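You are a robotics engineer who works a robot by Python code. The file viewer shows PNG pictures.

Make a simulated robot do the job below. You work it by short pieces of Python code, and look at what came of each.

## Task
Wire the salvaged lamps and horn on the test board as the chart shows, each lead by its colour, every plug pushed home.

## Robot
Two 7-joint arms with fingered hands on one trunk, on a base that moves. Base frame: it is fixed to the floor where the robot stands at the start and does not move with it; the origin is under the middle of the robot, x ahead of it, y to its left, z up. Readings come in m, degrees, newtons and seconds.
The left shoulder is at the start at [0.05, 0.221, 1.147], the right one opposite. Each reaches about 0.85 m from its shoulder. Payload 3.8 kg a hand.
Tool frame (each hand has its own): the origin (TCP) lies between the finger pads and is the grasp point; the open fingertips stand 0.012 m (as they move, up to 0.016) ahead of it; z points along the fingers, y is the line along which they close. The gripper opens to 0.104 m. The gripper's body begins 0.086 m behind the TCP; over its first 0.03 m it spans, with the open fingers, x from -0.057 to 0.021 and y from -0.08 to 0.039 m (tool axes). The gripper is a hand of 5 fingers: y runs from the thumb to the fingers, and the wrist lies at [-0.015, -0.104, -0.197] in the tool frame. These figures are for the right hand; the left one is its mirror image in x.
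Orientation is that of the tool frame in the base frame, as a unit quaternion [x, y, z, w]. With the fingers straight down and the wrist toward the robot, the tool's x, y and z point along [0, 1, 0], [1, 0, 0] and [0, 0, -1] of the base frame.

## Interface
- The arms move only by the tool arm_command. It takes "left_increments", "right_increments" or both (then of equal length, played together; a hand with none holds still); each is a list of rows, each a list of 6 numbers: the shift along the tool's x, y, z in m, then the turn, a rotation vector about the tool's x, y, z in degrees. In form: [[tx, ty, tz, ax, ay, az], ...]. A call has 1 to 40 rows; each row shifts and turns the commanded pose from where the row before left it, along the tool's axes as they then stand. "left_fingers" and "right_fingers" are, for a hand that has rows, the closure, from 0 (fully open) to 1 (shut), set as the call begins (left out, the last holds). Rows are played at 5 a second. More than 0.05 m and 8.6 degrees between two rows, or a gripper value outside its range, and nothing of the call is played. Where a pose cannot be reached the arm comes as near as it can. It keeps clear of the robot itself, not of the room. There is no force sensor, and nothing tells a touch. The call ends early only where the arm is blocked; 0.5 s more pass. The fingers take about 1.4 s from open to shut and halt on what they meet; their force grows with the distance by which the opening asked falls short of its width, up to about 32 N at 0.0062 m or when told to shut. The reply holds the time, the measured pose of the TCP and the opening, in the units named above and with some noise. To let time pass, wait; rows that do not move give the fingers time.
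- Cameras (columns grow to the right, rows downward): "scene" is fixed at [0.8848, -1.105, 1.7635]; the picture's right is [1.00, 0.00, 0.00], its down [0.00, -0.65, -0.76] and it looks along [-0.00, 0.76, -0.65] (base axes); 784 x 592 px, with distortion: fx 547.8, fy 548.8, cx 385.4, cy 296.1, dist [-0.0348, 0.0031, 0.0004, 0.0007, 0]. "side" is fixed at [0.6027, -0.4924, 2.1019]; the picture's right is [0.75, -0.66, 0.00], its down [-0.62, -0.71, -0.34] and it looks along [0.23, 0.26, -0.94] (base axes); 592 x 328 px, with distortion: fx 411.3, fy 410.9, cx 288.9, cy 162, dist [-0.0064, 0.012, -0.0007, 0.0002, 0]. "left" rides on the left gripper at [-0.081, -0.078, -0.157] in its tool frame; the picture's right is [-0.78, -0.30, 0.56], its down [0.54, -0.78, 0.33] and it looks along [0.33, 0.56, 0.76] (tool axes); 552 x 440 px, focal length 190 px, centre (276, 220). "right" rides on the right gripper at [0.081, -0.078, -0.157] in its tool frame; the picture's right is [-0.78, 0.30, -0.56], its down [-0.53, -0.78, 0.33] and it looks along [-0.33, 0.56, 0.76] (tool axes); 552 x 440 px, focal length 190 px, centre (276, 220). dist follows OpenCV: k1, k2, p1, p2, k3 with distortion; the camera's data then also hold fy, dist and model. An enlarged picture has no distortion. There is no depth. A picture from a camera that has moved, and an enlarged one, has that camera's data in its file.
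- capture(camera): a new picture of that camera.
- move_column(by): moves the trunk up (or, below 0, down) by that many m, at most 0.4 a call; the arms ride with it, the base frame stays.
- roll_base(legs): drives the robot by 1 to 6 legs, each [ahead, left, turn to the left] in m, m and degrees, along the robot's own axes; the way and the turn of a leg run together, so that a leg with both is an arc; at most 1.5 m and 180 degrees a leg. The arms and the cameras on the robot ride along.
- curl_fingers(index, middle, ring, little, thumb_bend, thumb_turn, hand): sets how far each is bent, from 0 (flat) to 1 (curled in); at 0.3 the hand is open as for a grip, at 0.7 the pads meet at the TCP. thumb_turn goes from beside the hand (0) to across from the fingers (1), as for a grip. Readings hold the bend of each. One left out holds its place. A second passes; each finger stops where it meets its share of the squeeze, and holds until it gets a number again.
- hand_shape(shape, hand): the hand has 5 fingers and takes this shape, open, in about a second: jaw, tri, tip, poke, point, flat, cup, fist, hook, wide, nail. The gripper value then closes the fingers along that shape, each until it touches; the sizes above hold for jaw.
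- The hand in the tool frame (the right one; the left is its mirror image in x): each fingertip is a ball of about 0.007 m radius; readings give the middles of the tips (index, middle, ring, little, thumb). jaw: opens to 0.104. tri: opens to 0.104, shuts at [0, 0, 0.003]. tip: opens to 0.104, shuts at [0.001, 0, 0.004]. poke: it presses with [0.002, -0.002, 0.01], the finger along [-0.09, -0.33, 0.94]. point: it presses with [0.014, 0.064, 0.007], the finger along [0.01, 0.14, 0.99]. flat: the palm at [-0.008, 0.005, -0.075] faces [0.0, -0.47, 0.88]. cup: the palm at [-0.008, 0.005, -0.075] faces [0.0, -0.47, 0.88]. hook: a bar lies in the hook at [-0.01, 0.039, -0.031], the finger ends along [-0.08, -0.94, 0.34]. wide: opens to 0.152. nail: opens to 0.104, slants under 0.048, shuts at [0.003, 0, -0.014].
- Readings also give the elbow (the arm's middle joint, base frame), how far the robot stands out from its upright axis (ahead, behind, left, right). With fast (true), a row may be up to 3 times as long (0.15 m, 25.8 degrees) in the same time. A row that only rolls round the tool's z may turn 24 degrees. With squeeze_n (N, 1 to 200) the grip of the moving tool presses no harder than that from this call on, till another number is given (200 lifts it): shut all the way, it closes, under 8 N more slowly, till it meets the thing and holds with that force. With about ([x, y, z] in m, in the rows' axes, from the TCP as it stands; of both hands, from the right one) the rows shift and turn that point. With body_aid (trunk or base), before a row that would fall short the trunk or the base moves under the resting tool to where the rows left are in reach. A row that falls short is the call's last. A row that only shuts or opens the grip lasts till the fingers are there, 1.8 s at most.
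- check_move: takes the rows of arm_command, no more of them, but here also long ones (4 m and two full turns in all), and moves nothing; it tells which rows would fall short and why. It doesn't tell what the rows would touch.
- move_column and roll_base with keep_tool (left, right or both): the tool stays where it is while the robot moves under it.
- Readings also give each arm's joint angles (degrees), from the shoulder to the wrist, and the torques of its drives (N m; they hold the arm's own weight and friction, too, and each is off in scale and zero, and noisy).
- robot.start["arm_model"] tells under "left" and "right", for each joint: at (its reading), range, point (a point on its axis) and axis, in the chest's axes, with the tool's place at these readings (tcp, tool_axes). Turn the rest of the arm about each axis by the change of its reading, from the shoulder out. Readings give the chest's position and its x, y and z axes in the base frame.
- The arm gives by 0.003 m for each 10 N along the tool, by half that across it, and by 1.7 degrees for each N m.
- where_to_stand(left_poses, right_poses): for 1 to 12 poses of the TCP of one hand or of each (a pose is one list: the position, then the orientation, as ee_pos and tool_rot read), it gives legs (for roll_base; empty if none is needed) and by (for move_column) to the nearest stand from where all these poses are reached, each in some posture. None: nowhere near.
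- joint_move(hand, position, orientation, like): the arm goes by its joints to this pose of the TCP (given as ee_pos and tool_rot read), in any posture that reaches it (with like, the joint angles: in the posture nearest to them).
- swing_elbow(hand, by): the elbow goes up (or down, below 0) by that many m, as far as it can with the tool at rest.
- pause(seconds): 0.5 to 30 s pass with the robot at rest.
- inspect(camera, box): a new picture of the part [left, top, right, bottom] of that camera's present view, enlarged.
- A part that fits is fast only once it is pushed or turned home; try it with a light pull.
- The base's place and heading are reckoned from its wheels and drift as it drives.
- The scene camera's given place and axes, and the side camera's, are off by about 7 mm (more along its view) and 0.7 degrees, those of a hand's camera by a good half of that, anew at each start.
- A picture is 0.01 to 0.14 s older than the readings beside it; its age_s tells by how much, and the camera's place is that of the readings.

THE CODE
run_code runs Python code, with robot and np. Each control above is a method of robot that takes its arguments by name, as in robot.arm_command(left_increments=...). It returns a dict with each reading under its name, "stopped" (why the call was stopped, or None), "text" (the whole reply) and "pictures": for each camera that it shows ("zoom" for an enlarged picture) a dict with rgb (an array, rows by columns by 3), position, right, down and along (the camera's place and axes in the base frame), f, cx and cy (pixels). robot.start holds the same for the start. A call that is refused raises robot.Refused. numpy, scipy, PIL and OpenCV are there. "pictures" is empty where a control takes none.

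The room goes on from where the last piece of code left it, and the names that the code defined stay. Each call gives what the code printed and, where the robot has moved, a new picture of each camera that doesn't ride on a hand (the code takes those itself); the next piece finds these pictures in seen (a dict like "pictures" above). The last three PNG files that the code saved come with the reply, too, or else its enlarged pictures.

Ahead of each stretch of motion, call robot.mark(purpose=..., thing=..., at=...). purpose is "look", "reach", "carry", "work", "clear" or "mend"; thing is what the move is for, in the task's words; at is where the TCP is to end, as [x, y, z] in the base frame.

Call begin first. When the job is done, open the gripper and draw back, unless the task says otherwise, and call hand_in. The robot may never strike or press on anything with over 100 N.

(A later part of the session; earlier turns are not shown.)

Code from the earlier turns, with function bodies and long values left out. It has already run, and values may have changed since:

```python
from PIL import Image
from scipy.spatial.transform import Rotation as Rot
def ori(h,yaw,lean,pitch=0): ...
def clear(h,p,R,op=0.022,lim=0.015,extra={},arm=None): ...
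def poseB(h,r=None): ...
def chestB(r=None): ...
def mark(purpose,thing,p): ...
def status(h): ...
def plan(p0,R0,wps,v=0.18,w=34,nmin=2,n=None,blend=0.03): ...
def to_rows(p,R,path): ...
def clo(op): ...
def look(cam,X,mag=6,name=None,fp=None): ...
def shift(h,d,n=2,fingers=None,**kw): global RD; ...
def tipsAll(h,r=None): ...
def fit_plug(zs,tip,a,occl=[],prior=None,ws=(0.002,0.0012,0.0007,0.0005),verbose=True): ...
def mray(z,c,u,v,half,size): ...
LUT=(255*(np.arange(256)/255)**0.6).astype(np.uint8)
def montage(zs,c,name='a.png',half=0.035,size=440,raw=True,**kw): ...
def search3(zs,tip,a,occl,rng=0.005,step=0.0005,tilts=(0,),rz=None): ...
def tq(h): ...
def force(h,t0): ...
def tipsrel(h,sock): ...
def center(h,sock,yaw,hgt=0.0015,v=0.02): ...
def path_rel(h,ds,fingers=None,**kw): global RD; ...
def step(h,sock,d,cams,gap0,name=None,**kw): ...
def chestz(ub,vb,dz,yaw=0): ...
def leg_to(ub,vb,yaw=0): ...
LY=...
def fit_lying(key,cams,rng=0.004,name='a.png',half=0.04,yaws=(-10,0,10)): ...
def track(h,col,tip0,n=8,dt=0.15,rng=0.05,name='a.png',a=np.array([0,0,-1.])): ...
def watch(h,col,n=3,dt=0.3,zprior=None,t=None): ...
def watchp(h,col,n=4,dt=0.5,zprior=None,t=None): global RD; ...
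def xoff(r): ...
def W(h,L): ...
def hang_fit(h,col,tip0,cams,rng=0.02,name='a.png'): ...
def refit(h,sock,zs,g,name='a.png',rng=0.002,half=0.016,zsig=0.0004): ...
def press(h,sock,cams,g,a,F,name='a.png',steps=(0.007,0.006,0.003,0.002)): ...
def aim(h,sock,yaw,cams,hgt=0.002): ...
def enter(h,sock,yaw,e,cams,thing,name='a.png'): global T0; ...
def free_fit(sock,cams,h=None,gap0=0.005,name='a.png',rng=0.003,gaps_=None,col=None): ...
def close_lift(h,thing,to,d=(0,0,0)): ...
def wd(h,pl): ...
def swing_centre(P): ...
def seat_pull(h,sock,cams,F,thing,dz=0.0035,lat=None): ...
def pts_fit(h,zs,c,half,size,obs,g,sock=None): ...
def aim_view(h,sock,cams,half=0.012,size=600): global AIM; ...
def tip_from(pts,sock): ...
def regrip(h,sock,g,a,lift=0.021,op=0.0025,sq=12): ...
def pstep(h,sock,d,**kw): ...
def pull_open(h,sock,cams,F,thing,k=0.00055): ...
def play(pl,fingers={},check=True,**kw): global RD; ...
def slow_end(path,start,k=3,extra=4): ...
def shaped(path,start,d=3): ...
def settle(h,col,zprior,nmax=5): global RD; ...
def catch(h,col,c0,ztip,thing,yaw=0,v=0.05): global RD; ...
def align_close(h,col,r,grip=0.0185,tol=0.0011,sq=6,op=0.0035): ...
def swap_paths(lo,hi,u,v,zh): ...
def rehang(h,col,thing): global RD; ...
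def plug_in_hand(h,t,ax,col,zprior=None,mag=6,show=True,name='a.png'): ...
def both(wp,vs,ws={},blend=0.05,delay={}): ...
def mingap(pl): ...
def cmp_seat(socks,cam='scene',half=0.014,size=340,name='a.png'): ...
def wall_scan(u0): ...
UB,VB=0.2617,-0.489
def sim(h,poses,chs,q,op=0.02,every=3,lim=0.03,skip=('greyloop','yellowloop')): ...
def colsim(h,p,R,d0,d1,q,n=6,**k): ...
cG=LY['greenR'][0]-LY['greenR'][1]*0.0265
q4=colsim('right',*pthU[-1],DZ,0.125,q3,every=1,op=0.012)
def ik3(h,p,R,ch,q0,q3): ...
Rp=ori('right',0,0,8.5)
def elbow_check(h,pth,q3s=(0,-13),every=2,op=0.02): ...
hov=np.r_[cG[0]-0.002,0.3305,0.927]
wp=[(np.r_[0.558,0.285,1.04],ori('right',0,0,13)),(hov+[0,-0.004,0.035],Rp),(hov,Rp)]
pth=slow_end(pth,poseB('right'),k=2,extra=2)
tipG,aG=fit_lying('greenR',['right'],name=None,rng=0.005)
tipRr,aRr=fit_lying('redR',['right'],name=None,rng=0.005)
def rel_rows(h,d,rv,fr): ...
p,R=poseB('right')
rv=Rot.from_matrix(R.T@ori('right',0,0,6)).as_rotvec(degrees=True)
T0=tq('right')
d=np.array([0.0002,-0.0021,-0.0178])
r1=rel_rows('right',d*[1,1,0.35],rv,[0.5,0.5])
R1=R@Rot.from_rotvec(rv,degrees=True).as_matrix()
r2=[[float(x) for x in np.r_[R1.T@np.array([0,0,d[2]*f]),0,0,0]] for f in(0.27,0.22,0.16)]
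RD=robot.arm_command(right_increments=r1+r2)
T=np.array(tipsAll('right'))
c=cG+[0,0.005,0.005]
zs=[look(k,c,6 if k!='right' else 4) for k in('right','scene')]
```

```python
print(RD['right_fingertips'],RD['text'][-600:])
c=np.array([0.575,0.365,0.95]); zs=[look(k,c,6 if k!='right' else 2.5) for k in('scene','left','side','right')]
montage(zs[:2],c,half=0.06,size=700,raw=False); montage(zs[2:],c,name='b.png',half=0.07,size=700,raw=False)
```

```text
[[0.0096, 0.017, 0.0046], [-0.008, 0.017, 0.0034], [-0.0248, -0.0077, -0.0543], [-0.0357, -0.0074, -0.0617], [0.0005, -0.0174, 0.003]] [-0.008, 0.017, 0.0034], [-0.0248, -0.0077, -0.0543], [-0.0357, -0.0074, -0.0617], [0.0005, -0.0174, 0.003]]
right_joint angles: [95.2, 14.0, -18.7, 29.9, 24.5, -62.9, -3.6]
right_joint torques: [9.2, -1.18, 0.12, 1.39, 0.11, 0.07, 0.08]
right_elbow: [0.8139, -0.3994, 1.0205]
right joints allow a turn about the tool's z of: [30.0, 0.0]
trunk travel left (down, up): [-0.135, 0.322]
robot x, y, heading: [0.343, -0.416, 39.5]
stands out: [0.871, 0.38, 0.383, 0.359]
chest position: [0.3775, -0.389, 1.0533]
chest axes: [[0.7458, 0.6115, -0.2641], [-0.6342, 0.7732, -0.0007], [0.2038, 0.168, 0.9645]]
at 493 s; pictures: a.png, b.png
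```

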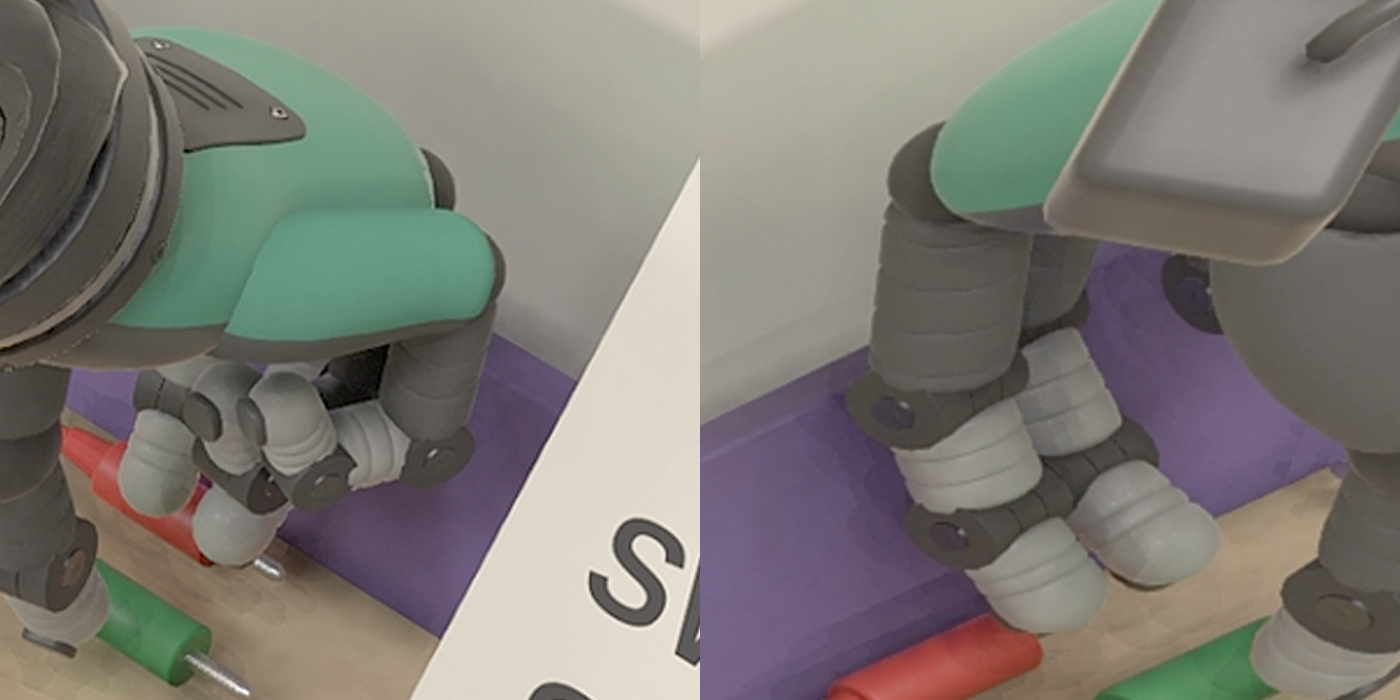

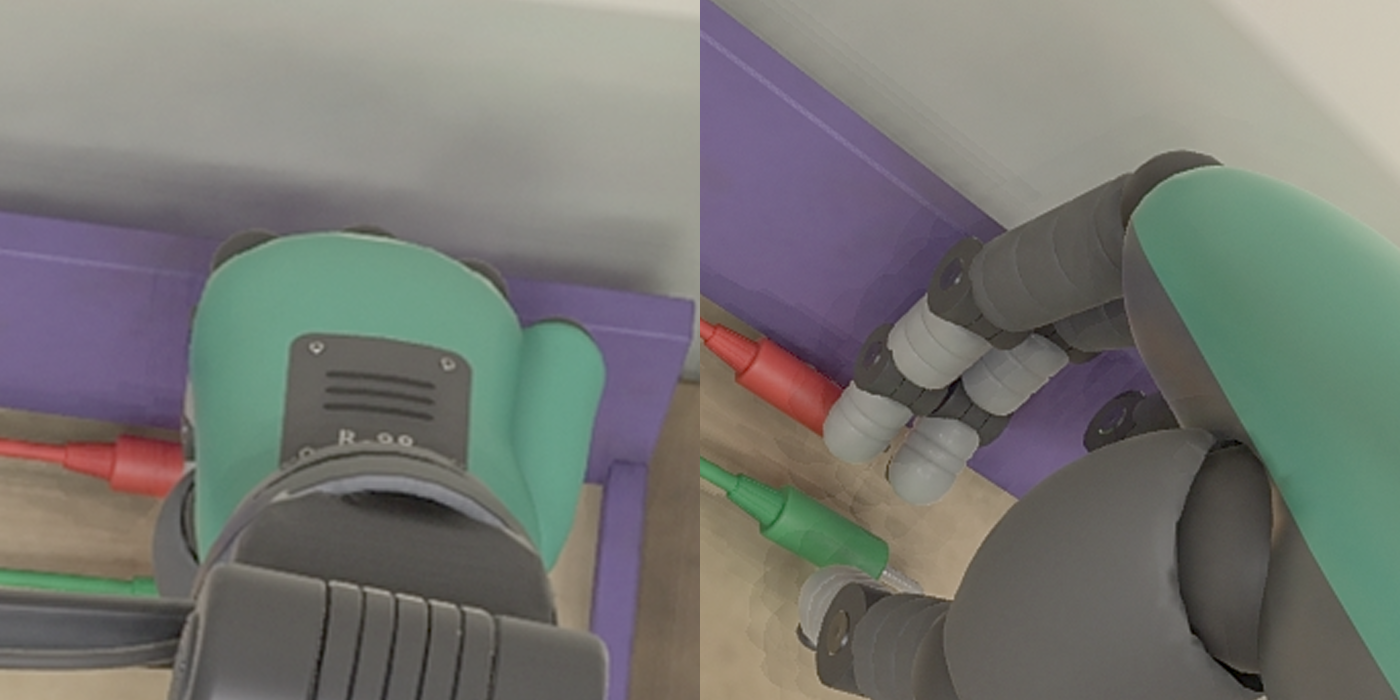

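```python
p,R=poseB('right')
def tri2(rays):
    rays=[(o,d/np.linalg.norm(d)) for o,d in rays]; A=sum(np.eye(3)-np.outer(d,d) for o,d in rays); X=np.linalg.solve(A,sum((np.eye(3)-np.outer(d,d))@o for o,d in rays)); return X,[round(np.linalg.norm(np.cross(X-o,d))*1e3,1) for o,d in rays]
for nm,l,r in (('PIP',(192,410),(256,278)),('DIP',(252,537),(174,358)),('tip',(345,578),(155,428)),('midtip',(462,527),(221,472))):
    X,e=tri2([mray(zs[1],c,*l,0.06,700),mray(zs[3],c,*r,0.07,700)]); print(nm,X.round(4),(R.T@(X-p)*1e3).round(1),e)
# the same from the hand camera alone, on the index's outer face
for nm,r,x0 in (('PIP',(256,278),0.019),('DIP',(174,358),0.017)):
    o,d=mray(zs[3],c,*r,0.07,700); o=R.T@(o-p); d=R.T@d
    for x in (x0-0.002,x0,x0+0.002): print(nm,((o+d*(x-o[0])/d[0])*1e3).round(1))
print('pitch',np.degrees(np.arcsin(R[1,2])))
# wall's top front edge on v=0.3754
for k,(u_,v_) in ((2,(100,262)),(2,(650,333))):
    o,d=mray(zs[k],c,u_,v_,0.07,700); print((o+d*(0.3754-o[1])/d[1]).round(4))
```

```text
PIP [0.5457 0.359  0.9566] [ 17.3  33.7 -32.8] [np.float64(0.6), np.float64(0.6)]
DIP [0.5463 0.3532 0.9324] [16.7 24.5 -9.7] [np.float64(0.4), np.float64(0.4)]
tip [0.5494 0.341  0.9265] [13.6 11.5 -5.5] [np.float64(0.5), np.float64(0.5)]
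midtip [0.5652 0.3388 0.9281] [-2.2  9.6 -7.5] [np.float64(0.1), np.float64(0.1)]
PIP [ 17.   33.4 -32.2]
PIP [ 19.   30.2 -35.9]
PIP [ 21.   26.9 -39.7]
DIP [15.  26.4 -6.2]
DIP [ 17.   23.4 -10.6]
DIP [ 19.   20.5 -15.1]
pitch 8.30663105693899
[0.5232 0.3754 0.9538]
[0.6335 0.3754 0.9537]
at 493 s; pictures: none, as the robot has not moved
```

```python
mark('mend','green lead plug: knuckle off the back wall',np.array([0.5614,0.3245,0.917]))
rows=rel_rows('right',[0,-0.0052,0.0125],[-2.7,0,0],[0.5,0.3,0.2])
RD=robot.arm_command(right_increments=rows,right_fingers=clo(0.028)); status('right'); T=np.array(tipsAll('right')); print(T[[0,1,4]].round(4),force('right',T0).round(1),tq('right'),T0)
print('pitch',np.degrees(np.arcsin(poseB('right')[1][1,2])))
c=cG+[0,0.005,0.005]; zs=[look(k,c,6 if k!='right' else 4) for k in('right','scene','left')]
montage(zs,c,half=0.05,size=460,plugs=[LY['greenR'],LY['redR']],balls=[T[0],T[1],T[4]])
```

```text
right p [0.5618 0.3256 0.9192] q [91.1, 15.8, -18.2, 38.5, 24.5, -66.5, -1.4] elb [ 0.556 -0.123  1.002] op 0.029 tips [0.0092, 0.0216, 0.0034] [-0.0007, -0.0219, 0.0033] stop None
[[0.5528 0.3475 0.9189]
 [0.5704 0.3501 0.9188]
 [0.5624 0.3044 0.9127]] [ 0.3 -0.6 -0.9] [20.36  0.72  2.09  6.95  0.02  1.18  0.07] [19.47  1.08  1.79  6.84  0.06  1.    0.09]
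pitch 8.313556839427179
at 494 s; pictures: scene, side, a.png
```

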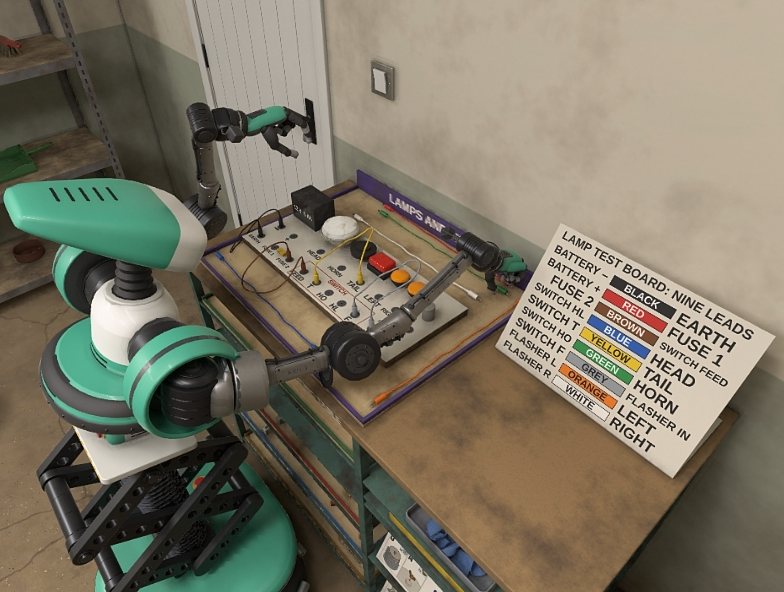

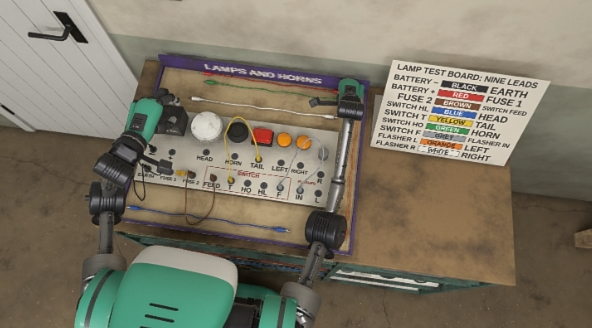

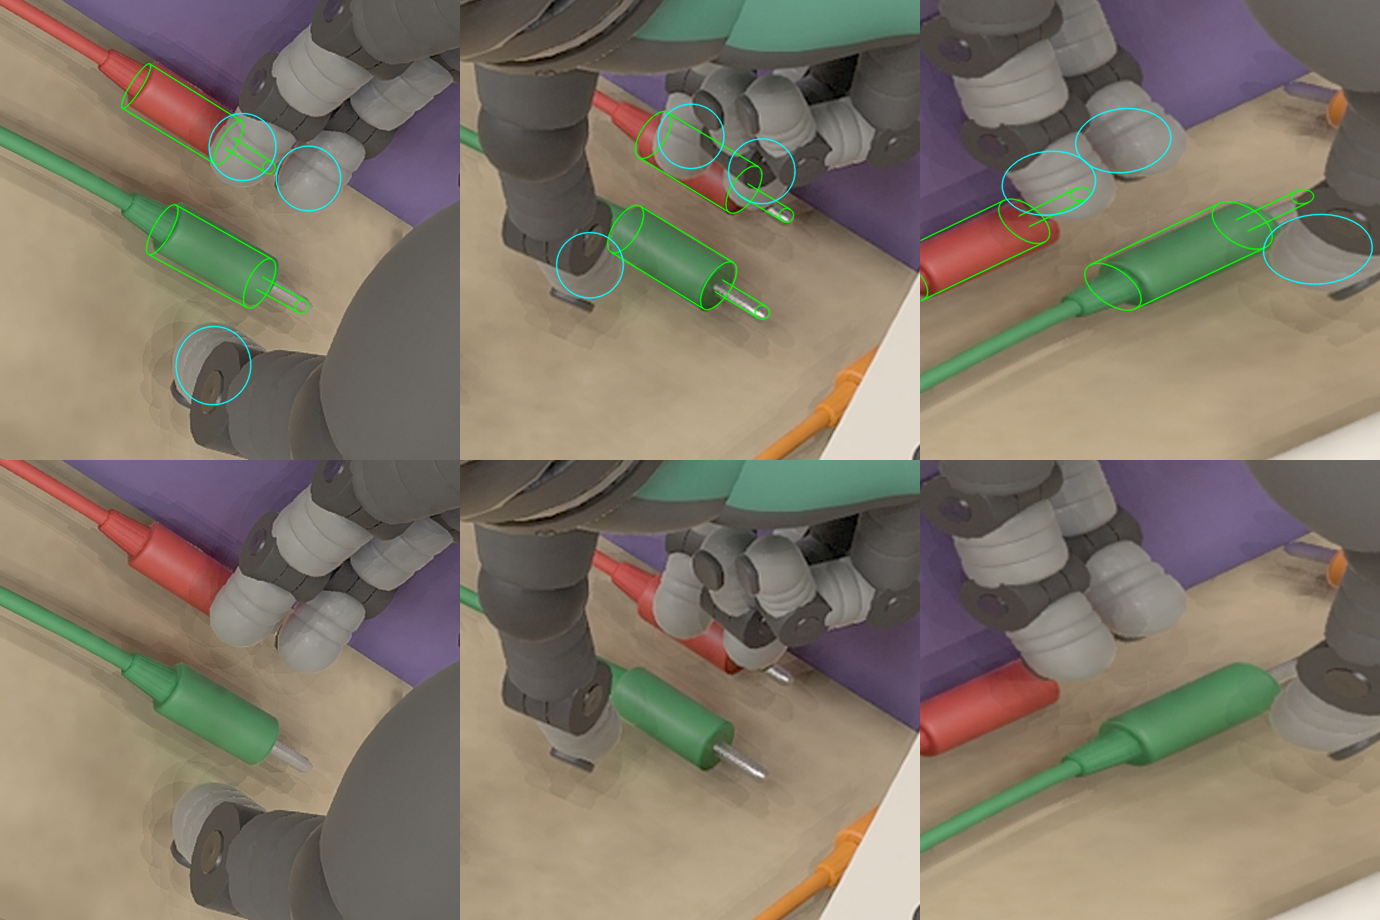

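```python
mark('reach','green lead plug',np.array([0.5618,0.3245,0.907]))
T0=tq('right')
path_rel('right',[[0,-0.0009,-0.003],[0,0,-0.004],[0,0,-0.003],[0,0,-0.002]]); status('right'); T=np.array(tipsAll('right')); print(T[[0,1,4]].round(4),force('right',T0).round(1))
c=cG+[0,0.0,0.005]; zs=[look(k,c,6 if k!='right' else 4) for k in('right','scene','left')]
montage(zs,c,half=0.045,size=460,plugs=[LY['greenR'],LY['redR']],balls=[T[0],T[1],T[4]])
```

```text
right p [0.5622 0.3226 0.9071] q [89.7, 15.9, -18.0, 39.3, 24.5, -66.0, -1.3] elb [ 0.555 -0.122  0.996] op 0.0275 tips [0.0092, 0.0216, 0.0034] [-0.0008, -0.0207, 0.0034] stop None
[[0.5531 0.3445 0.9067]
 [0.5703 0.3436 0.9055]
 [0.5628 0.3026 0.9008]] [0.3 1.2 2.1]
at 496 s; pictures: scene, side, a.png
```

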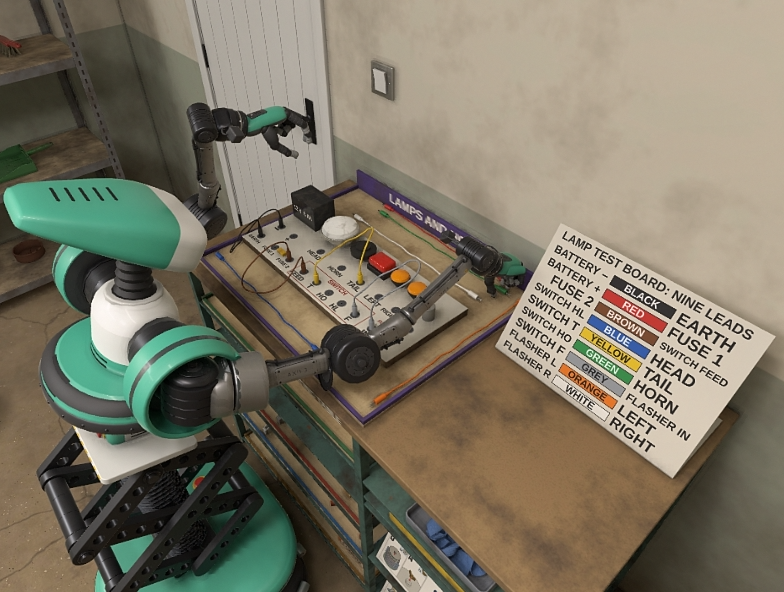

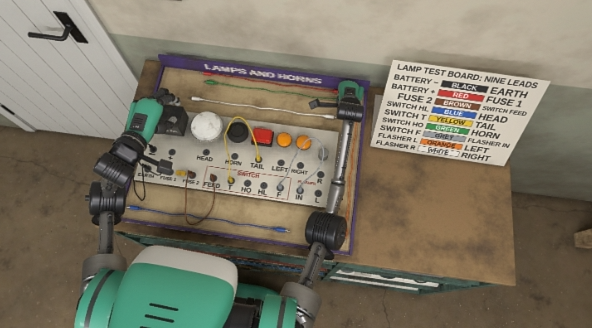

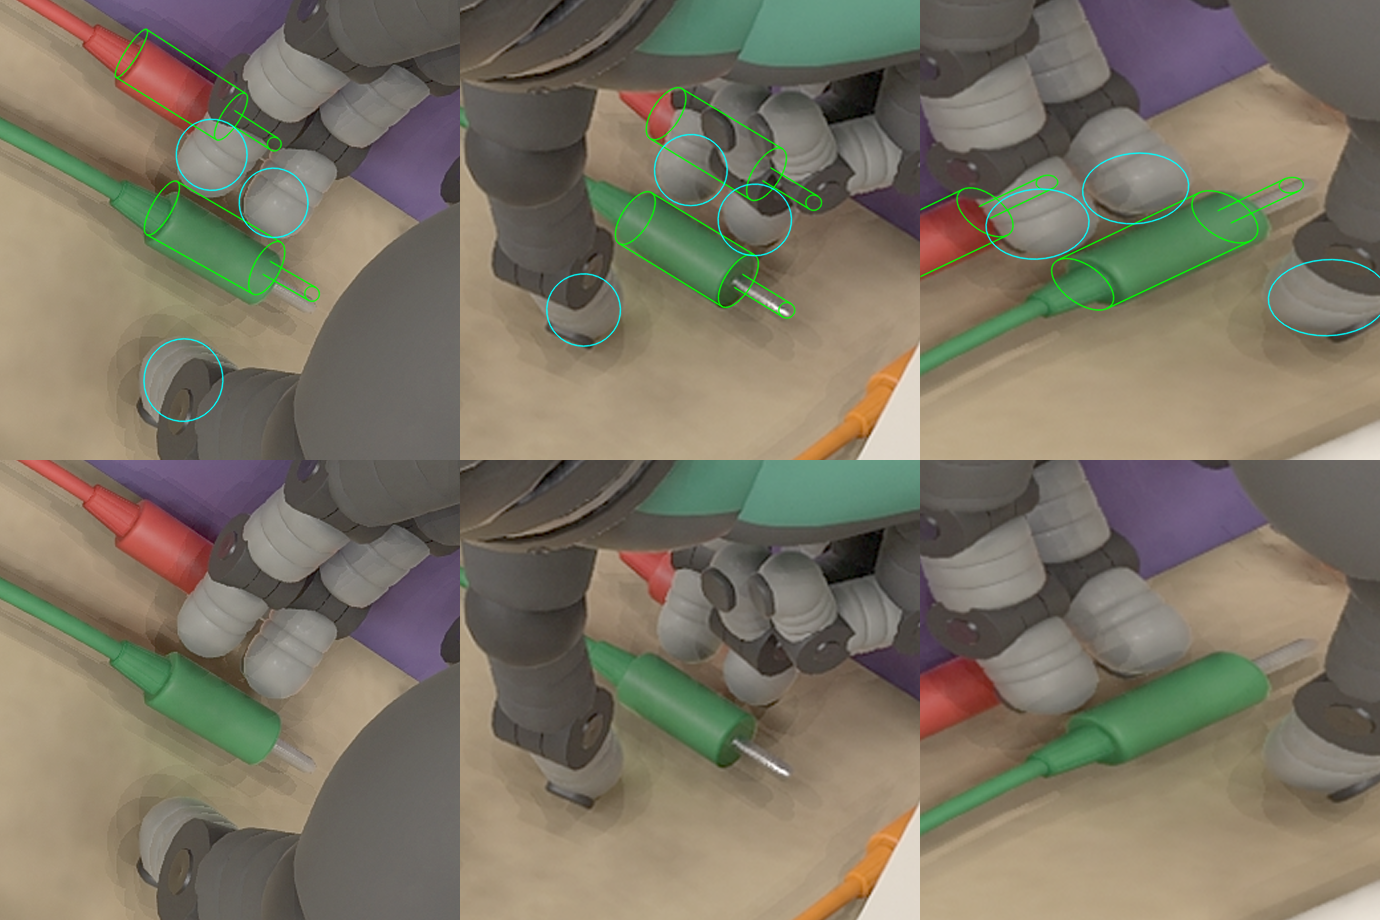

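```python
rows=rel_rows('right',[0,0.0003,-0.0022],[4.3,0,0],[0.34,0.33,0.33])
print(robot.check_move(right_increments=rows)['text'][:60])
RD=robot.arm_command(right_increments=rows); status('right'); T=np.array(tipsAll('right')); F=force('right',T0); print(T[[0,1,4]].round(4),F.round(1))
c=cG+[0,-0.005,0.005]; zs=[look(k,c,6 if k!='right' else 4) for k in('right','scene','left')]
montage(zs,c,half=0.045,size=460,balls=[T[0],T[1],T[4]],raw=False)
```

```text
every row is in reach
right fingertips at the last pose, as 
right p [0.562  0.3224 0.9067] q [95.7, 13.6, -18.9, 28.5, 24.2, -65.2, -3.5] elb [ 0.545 -0.117  1.026] op 0.0248 tips [0.0092, 0.0216, 0.0034] [0.0, -0.022, 0.0034] stop None
[[0.5529 0.3442 0.9051]
 [0.5709 0.342  0.9041]
 [0.5619 0.3007 0.9014]] [ 0.2 -3.7  4.5]
at 497 s; pictures: scene, side, a.png
```

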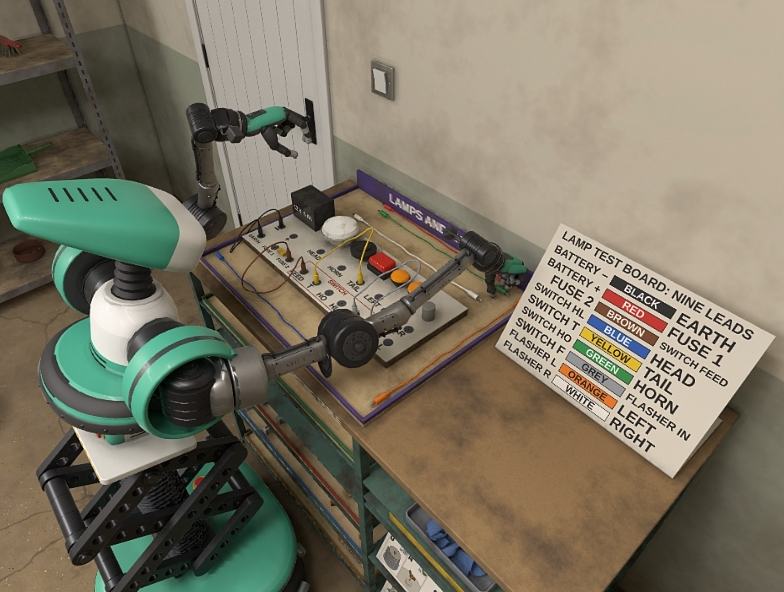

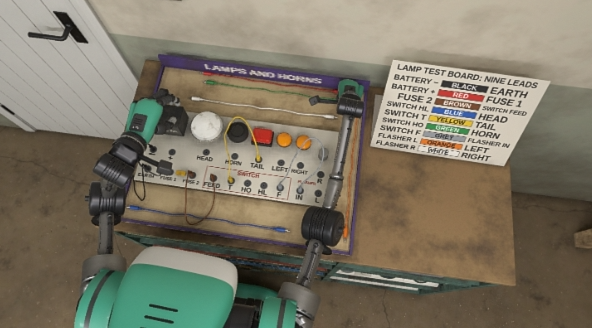

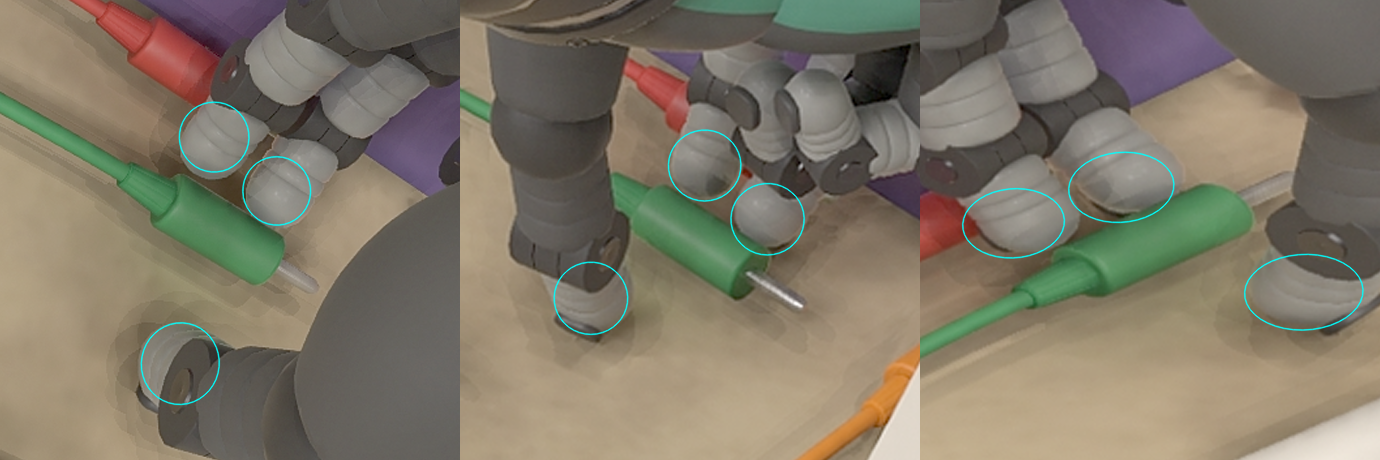

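```python
print(tq('right')-T0)
shift('right',[0,0,0],n=1,fingers=clo(0.015),squeeze_n=4); status('right'); T=np.array(tipsAll('right')); F=force('right',T0); print(T[[0,1,4]].round(4),F.round(1),tq('right')-T0)
c=cG+[0,-0.005,0.005]; zs=[look(k,c,6 if k!='right' else 4) for k in('right','scene','left')]
montage(zs,c,half=0.045,size=460,balls=[T[0],T[1],T[4]],raw=False)
```

```text
[-2.85 -0.44 -1.01 -1.05  0.05  0.12  0.05]
right p [0.5613 0.3231 0.9058] q [96.6, 13.3, -18.9, 26.9, 24.3, -65.3, -3.9] elb [ 0.539 -0.114  1.031] op 0.0163 tips [0.009, 0.0143, 0.0048] [-0.0007, -0.0168, 0.0029] stop None
[[0.5523 0.3377 0.902 ]
 [0.5704 0.3381 0.9025]
 [0.5619 0.3065 0.9017]] [0.8 0.3 3.4] [-2.19 -0.73 -1.11 -1.69  0.   -0.42 -0.07]
at 498 s; pictures: scene, side, a.png
```

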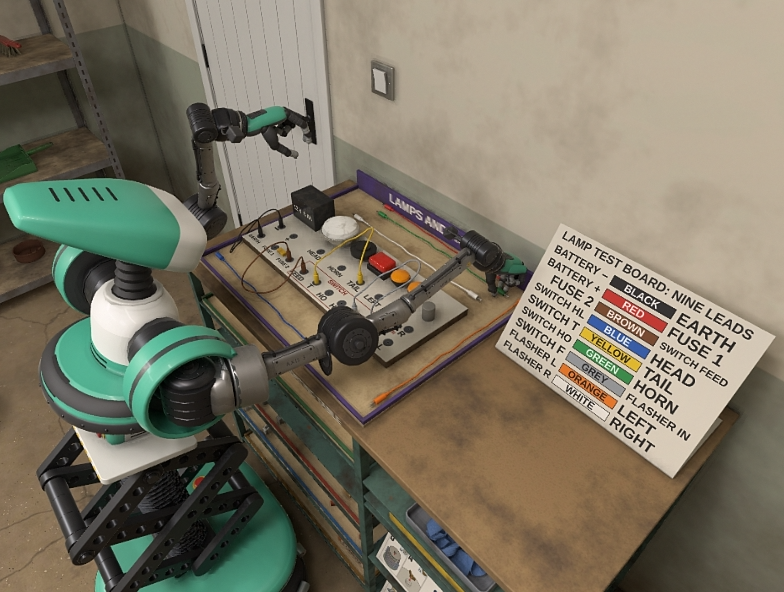

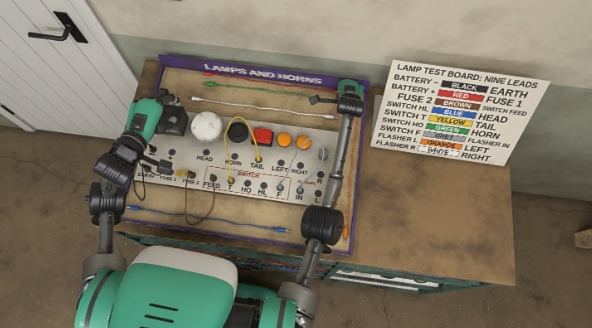

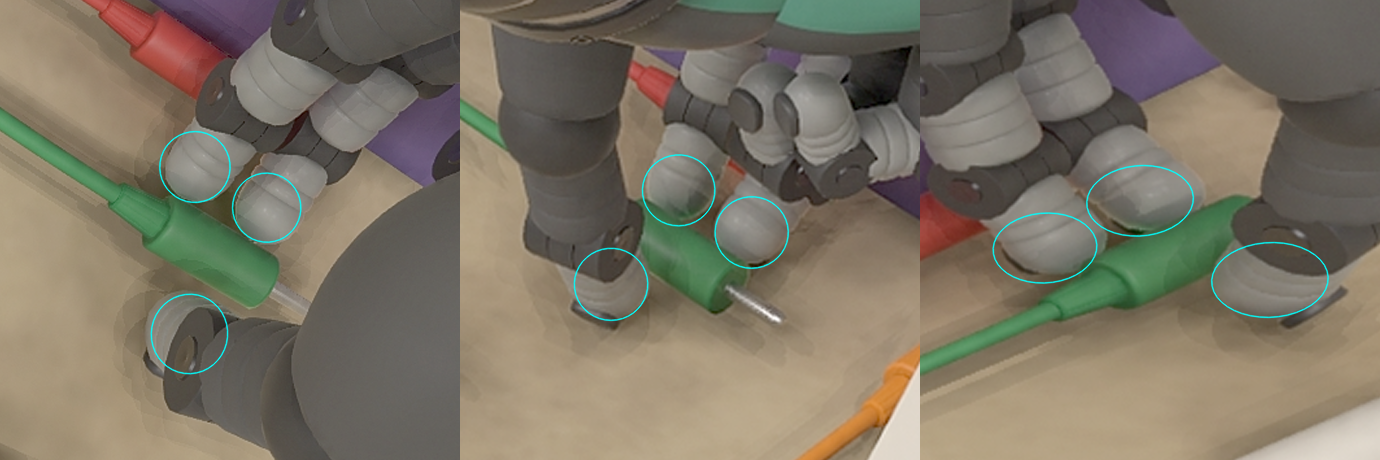

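```python
ok=close_lift('right','green lead',np.array([0.29,0.28,1.41])); print(ok); status('right')
p,R=poseB('right'); T=np.array(tipsAll('right')); zs=[look(k,p,6 if k!='right' else 4) for k in('right','scene','left')]
montage(zs,p,half=0.045,size=460,balls=[T[0],T[1],T[4]],raw=False)
```

```text
closed [[0.0088, 0.009, 0.0047], [-0.0097, 0.0088, 0.0043], [-0.0005, -0.0131, 0.0028]] [[0.5527, 0.3327, 0.9018], [0.5712, 0.3324, 0.9022], [0.5619, 0.3104, 0.9021]]
lifted [[0.0088, 0.009, 0.0047], [-0.0089, 0.01, 0.0041], [-0.0001, -0.0117, 0.0027]]
True
right p [0.5624 0.3242 0.9344] q [102.2, 12.3, -18.9, 21.0, 24.0, -65.3, -5.2] elb [ 0.537 -0.116  1.057] op 0.0034 tips [0.0088, 0.009, 0.0047] [-0.0001, -0.0117, 0.0027] stop None
at 500 s; pictures: scene, side, a.png
```

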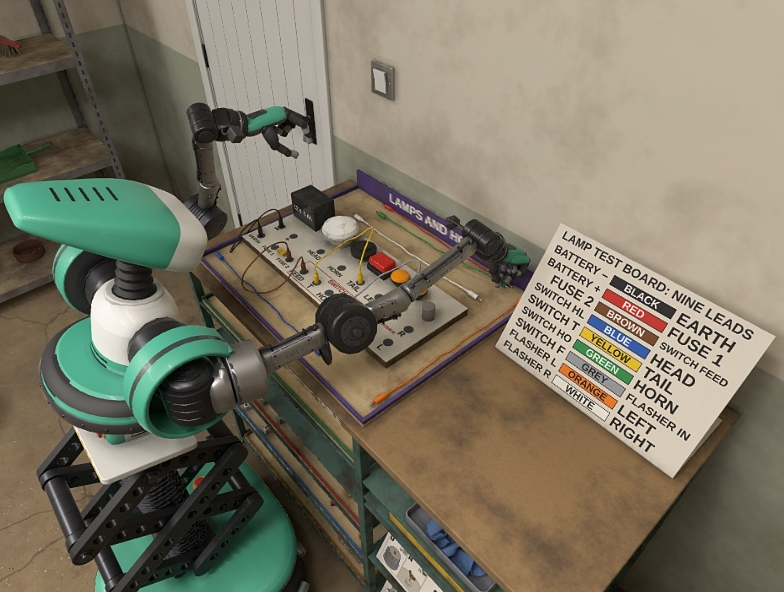

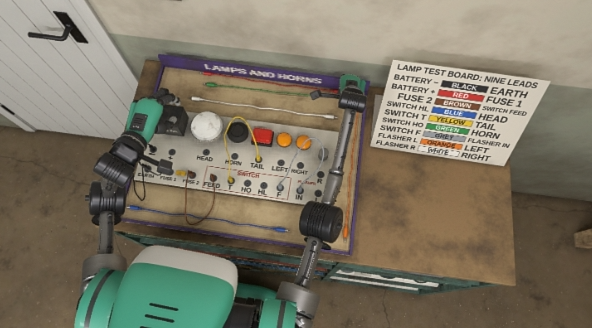

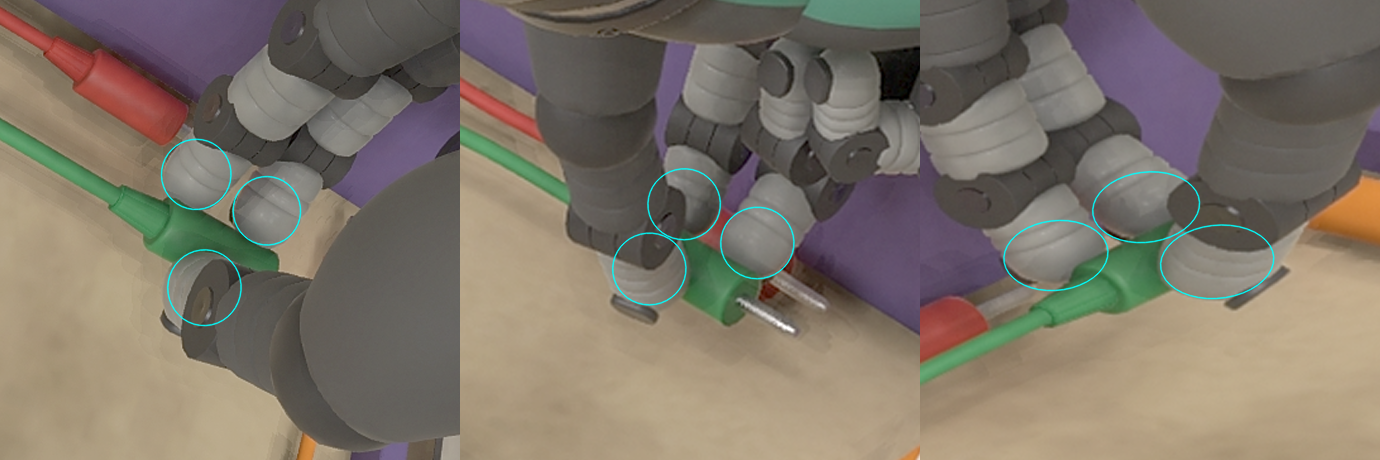

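```python
wpU=W('right',[((0.535,0.312,1.005),(10,10,10)),((0.42,0.298,1.11),(48,42,13)),((0.29,0.28,1.195),(88,68,15))])
st=poseB('right'); pthU=slow_end(plan(*st,wpU,v=0.14,w=34,blend=0.06),st,k=2,extra=2); print(len(pthU)); elbow_check('right',pthU,q3s=(-15,),every=3,op=0.012)
mingap({'right':pthU,'left':[poseB('left')]*len(pthU)})
q,e,P=ik3('right',pthU[-1][0]+[0,0,0.215],pthU[-1][1],chestz(UB,VB,0.125),q4,-20); print(q.round(0),e,np.linalg.norm(P[5]-P[1]))
ok=play({'right':pthU}); status('right'); print(RD['right_fingertips'])
```

```text
20
-15 [(np.float64(1.047), 49, 0.618), (np.float64(1.021), 68, 0.596), (np.float64(1.008), 58, 0.571), (np.float64(1.007), 57, 0.556), (np.float64(1.0), 52, 0.542), (np.float64(1.005), 56, 0.544), (np.float64(1.009), 59, 0.548), (np.float64(1.01), 59, 0.548)]
min gap 0.150 dist [0.56, 0.53, 0.49, 0.44, 0.4, 0.36, 0.32, 0.28, 0.26, 0.26]
[ 90.  -0. -20.  40.  57. -49. -91.] 4.392083995848465e-07 0.6031276078207148
right p [0.2901 0.2806 1.1969] q [99.0, 12.8, -34.2, 67.5, 59.1, -52.5, -67.6] elb [ 0.534 -0.112  1.039] op 0.0 tips [0.0085, 0.0024, 0.0043] [-0.0003, -0.0057, 0.0037] stop None
[[0.0085, 0.0024, 0.0043], [-0.0093, 0.0027, 0.0033], [-0.0252, -0.0067, -0.0623], [-0.0362, -0.0074, -0.0671], [-0.0003, -0.0057, 0.0037]]
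at 505 s; pictures: scene, side
```

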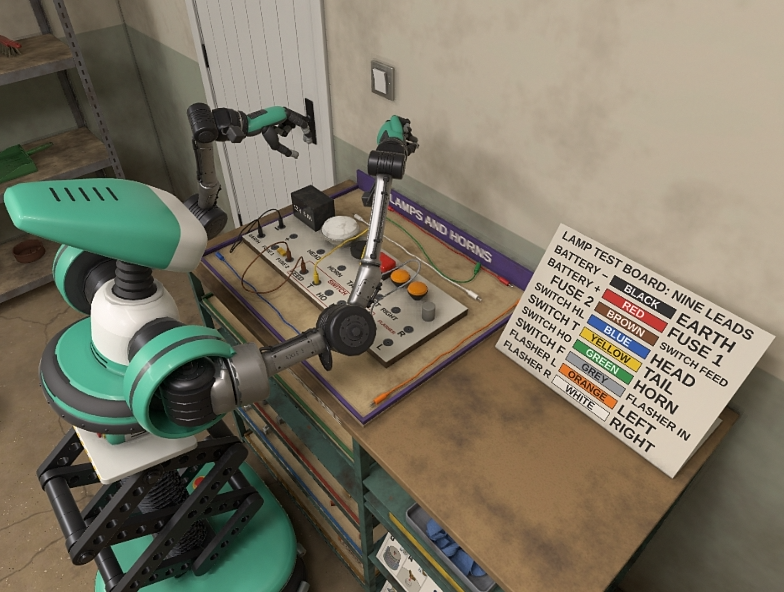

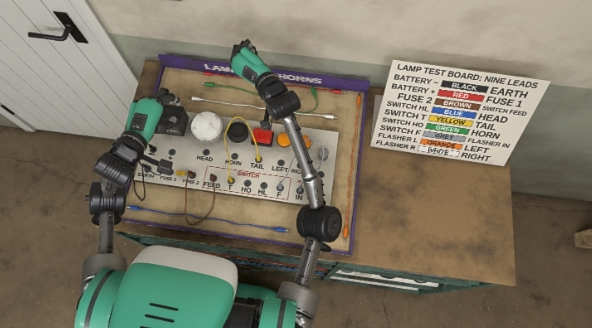

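```python
z=look('side',[0.33,0.30,0.9],3); Image.fromarray(LUT[z['rgb']]).resize((1184,656)).save('a.png')
cg=np.array([0.47,0.31,0.9]); zg=[look(k,cg,6) for k in('scene','side')]
montage(zg,cg,name='b.png',half=0.09,size=700,raw=False)
cg2=np.array([0.13,0.32,0.9]); zg2=[look(k,cg2,6) for k in('scene','side')]
montage(zg2,cg2,name='c.png',half=0.08,size=600,raw=False)
```

```text
at 505 s; pictures: a.png, b.png, c.png
```

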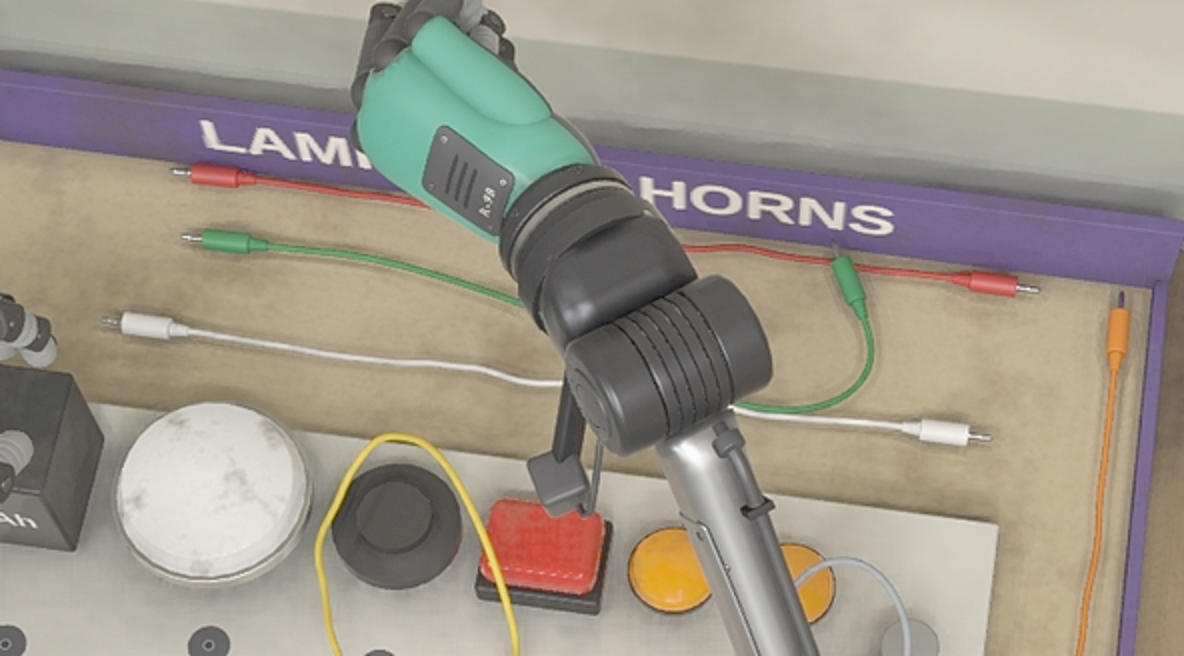

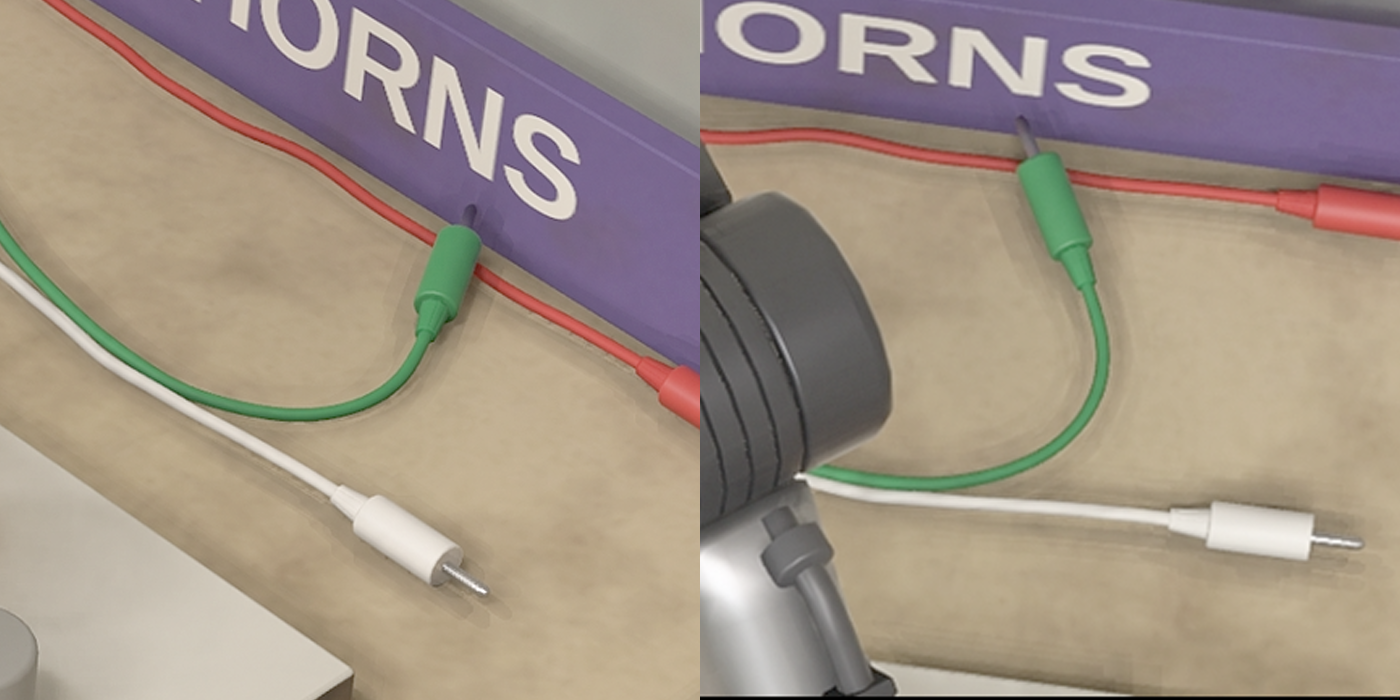

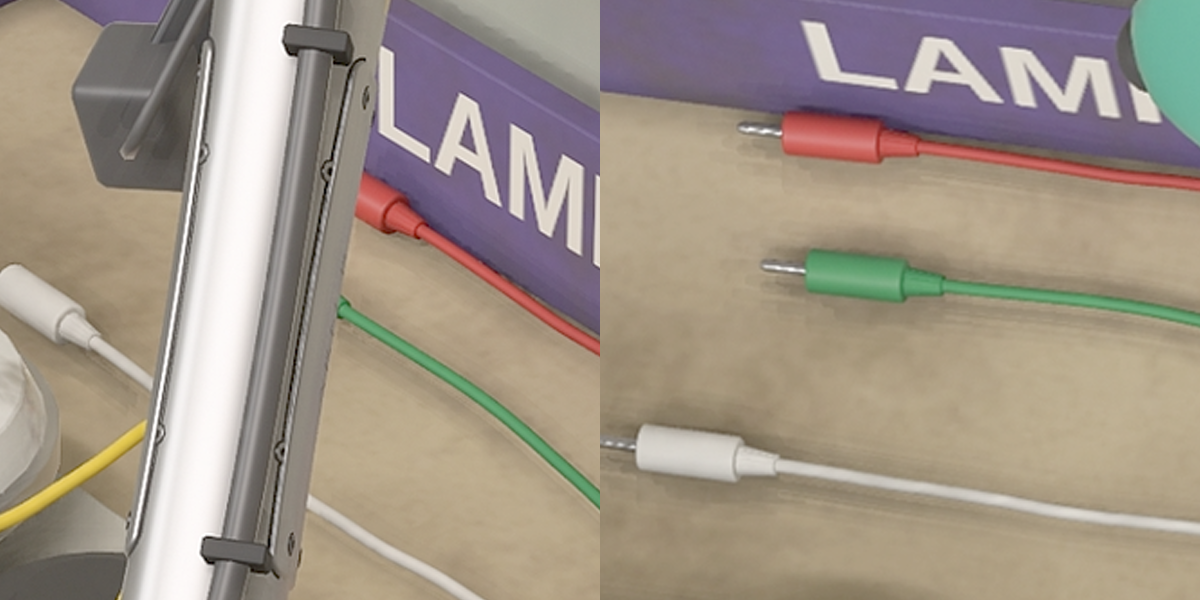

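```python
print(p,np.degrees(np.arcsin(R[1,2])))
t0=np.array([0.5885,0.322,0.928]); a0=np.array([1.,0,0])
OC=[np.r_[t,0.0065] for t in (T[0],T[1],T[4])]
for sel in ([0,1],[0,1,2]):
    zz=[zs[i] for i in sel]
    t1,a1,sc=search3(zz,t0,a0,OC,0.005,tilts=(-6,0,6)); t1,a1=fit_plug(zz,t1,a1,occl=OC,ws=(0.0007,0.0005,0.0005))
    print('centre in tool',(R.T@(t1-a1*0.0265-p)*1e3).round(1),'axis',(R.T@a1).round(2))
montage(zs,p,half=0.035,size=460,balls=[T[0],T[1],T[4]],plugs=[(t1,a1)])
```

```text
[0.5624 0.3242 0.9344] 4.253706840976055
fit n [18, 19] inl 0.98
centre in tool [-1.7 -2.2  7.7] axis [-1.    0.04  0.06]
fit n [17, 16, 18] inl 0.88
centre in tool [-0.8 -3.2  5.5] axis [-1.    0.02  0.03]
at 505 s; pictures: a.png
```

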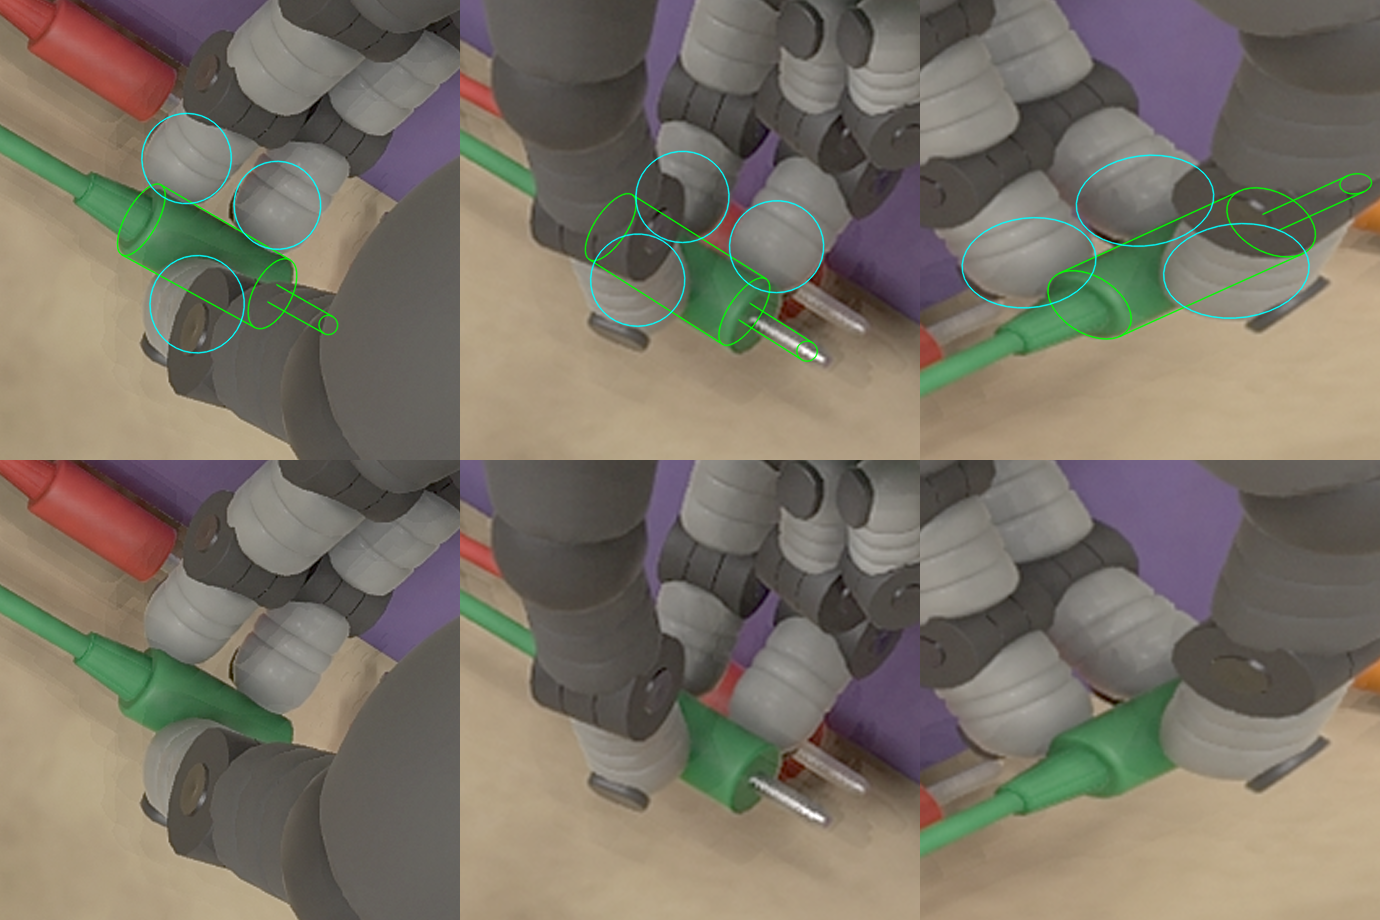

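```python
LY['greenL']=fit_lying('greenL',['side','left','right'],rng=0.006,name='a.png')
LY['whiteL']=(np.array([.0596,.2666,.9]),np.array([-1.,0,0])); LY['whiteL']=fit_lying('whiteL',['side','scene'],rng=0.005,name=None)
cL=LY['greenL'][0]-LY['greenL'][1]*0.0265
for dz in (-0.11,-0.125,-0.135):
  for q3 in(0,-20):
    pp=np.r_[cL[0],0.316,0.898]; Rl=ori('left',0,0,0)
    qq,e,P=ik3('left',pp,Rl,chestz(UB,VB,dz)if 1 else None,[95,15,-20,35,25,-65,0],q3); print(dz,q3,qq.round(0),'%.3f'%e,'elb',P[3].round(3),np.linalg.norm(P[5]-P[1]).round(3),[c for c in clear('left',pp,Rl,0.05,lim=0.035,arm=P) if c[1] in('fore','upper','wrist','palm','cam')][:4])
```

```text
fit n [20, 20, 17] inl 0.91
greenL tip [0.0914 0.3254 0.8994] axis [-0.988 -0.152  0.016] yaw -171.3 centre [0.1175 0.3294 0.899 ]
fit n [48, 45] inl 0.97
whiteL tip [0.0582 0.2673 0.8991] axis [-1.     0.005 -0.002] yaw 179.7 centre [0.0847 0.2672 0.8992]
-0.11 0 [ 98.  -6.   0.  30.  -4. -75.   5.] 0.000 elb [ 0.071 -0.103  1.003] 0.614 [(31, 'fore', 'bat'), (35, 'palm', 'wall')]
-0.11 -20 [ 99.  -0. -20.  30.  14. -74.  11.] 0.000 elb [ 0.053 -0.101  1.006] 0.614 [(32, 'fore', 'bat'), (35, 'palm', 'wall')]
-0.125 0 [ 99.  -6.   0.  35.  -5. -78.   5.] 0.000 elb [ 0.072 -0.096  0.982] 0.61 [(22, 'fore', 'bat'), (29, 'upper', 'rimF'), (31, 'fore', 'plugFUSE2'), (32, 'fore', 'board')]
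-0.125 -20 [100.   0. -20.  35.  14. -78.  11.] 0.000 elb [ 0.049 -0.095  0.986] 0.61 [(23, 'fore', 'bat'), (32, 'upper', 'rimF'), (34, 'fore', 'plugEARTH'), (35, 'fore', 'board')]
-0.135 0 [100.  -6.   0.  37.  -5. -81.   5.] 0.000 elb [ 0.072 -0.092  0.97 ] 0.607 [(17, 'fore', 'bat'), (17, 'upper', 'rimF'), (21, 'fore', 'board'), (22, 'fore', 'tray')]
-0.135 -20 [101.   1. -20.  37.  15. -80.  11.] 0.000 elb [ 0.047 -0.09   0.974] 0.607 [(18, 'fore', 'bat'), (21, 'upper', 'rimF'), (23, 'fore', 'board'), (23, 'upper', 'board')]
at 505 s; pictures: a.png
```

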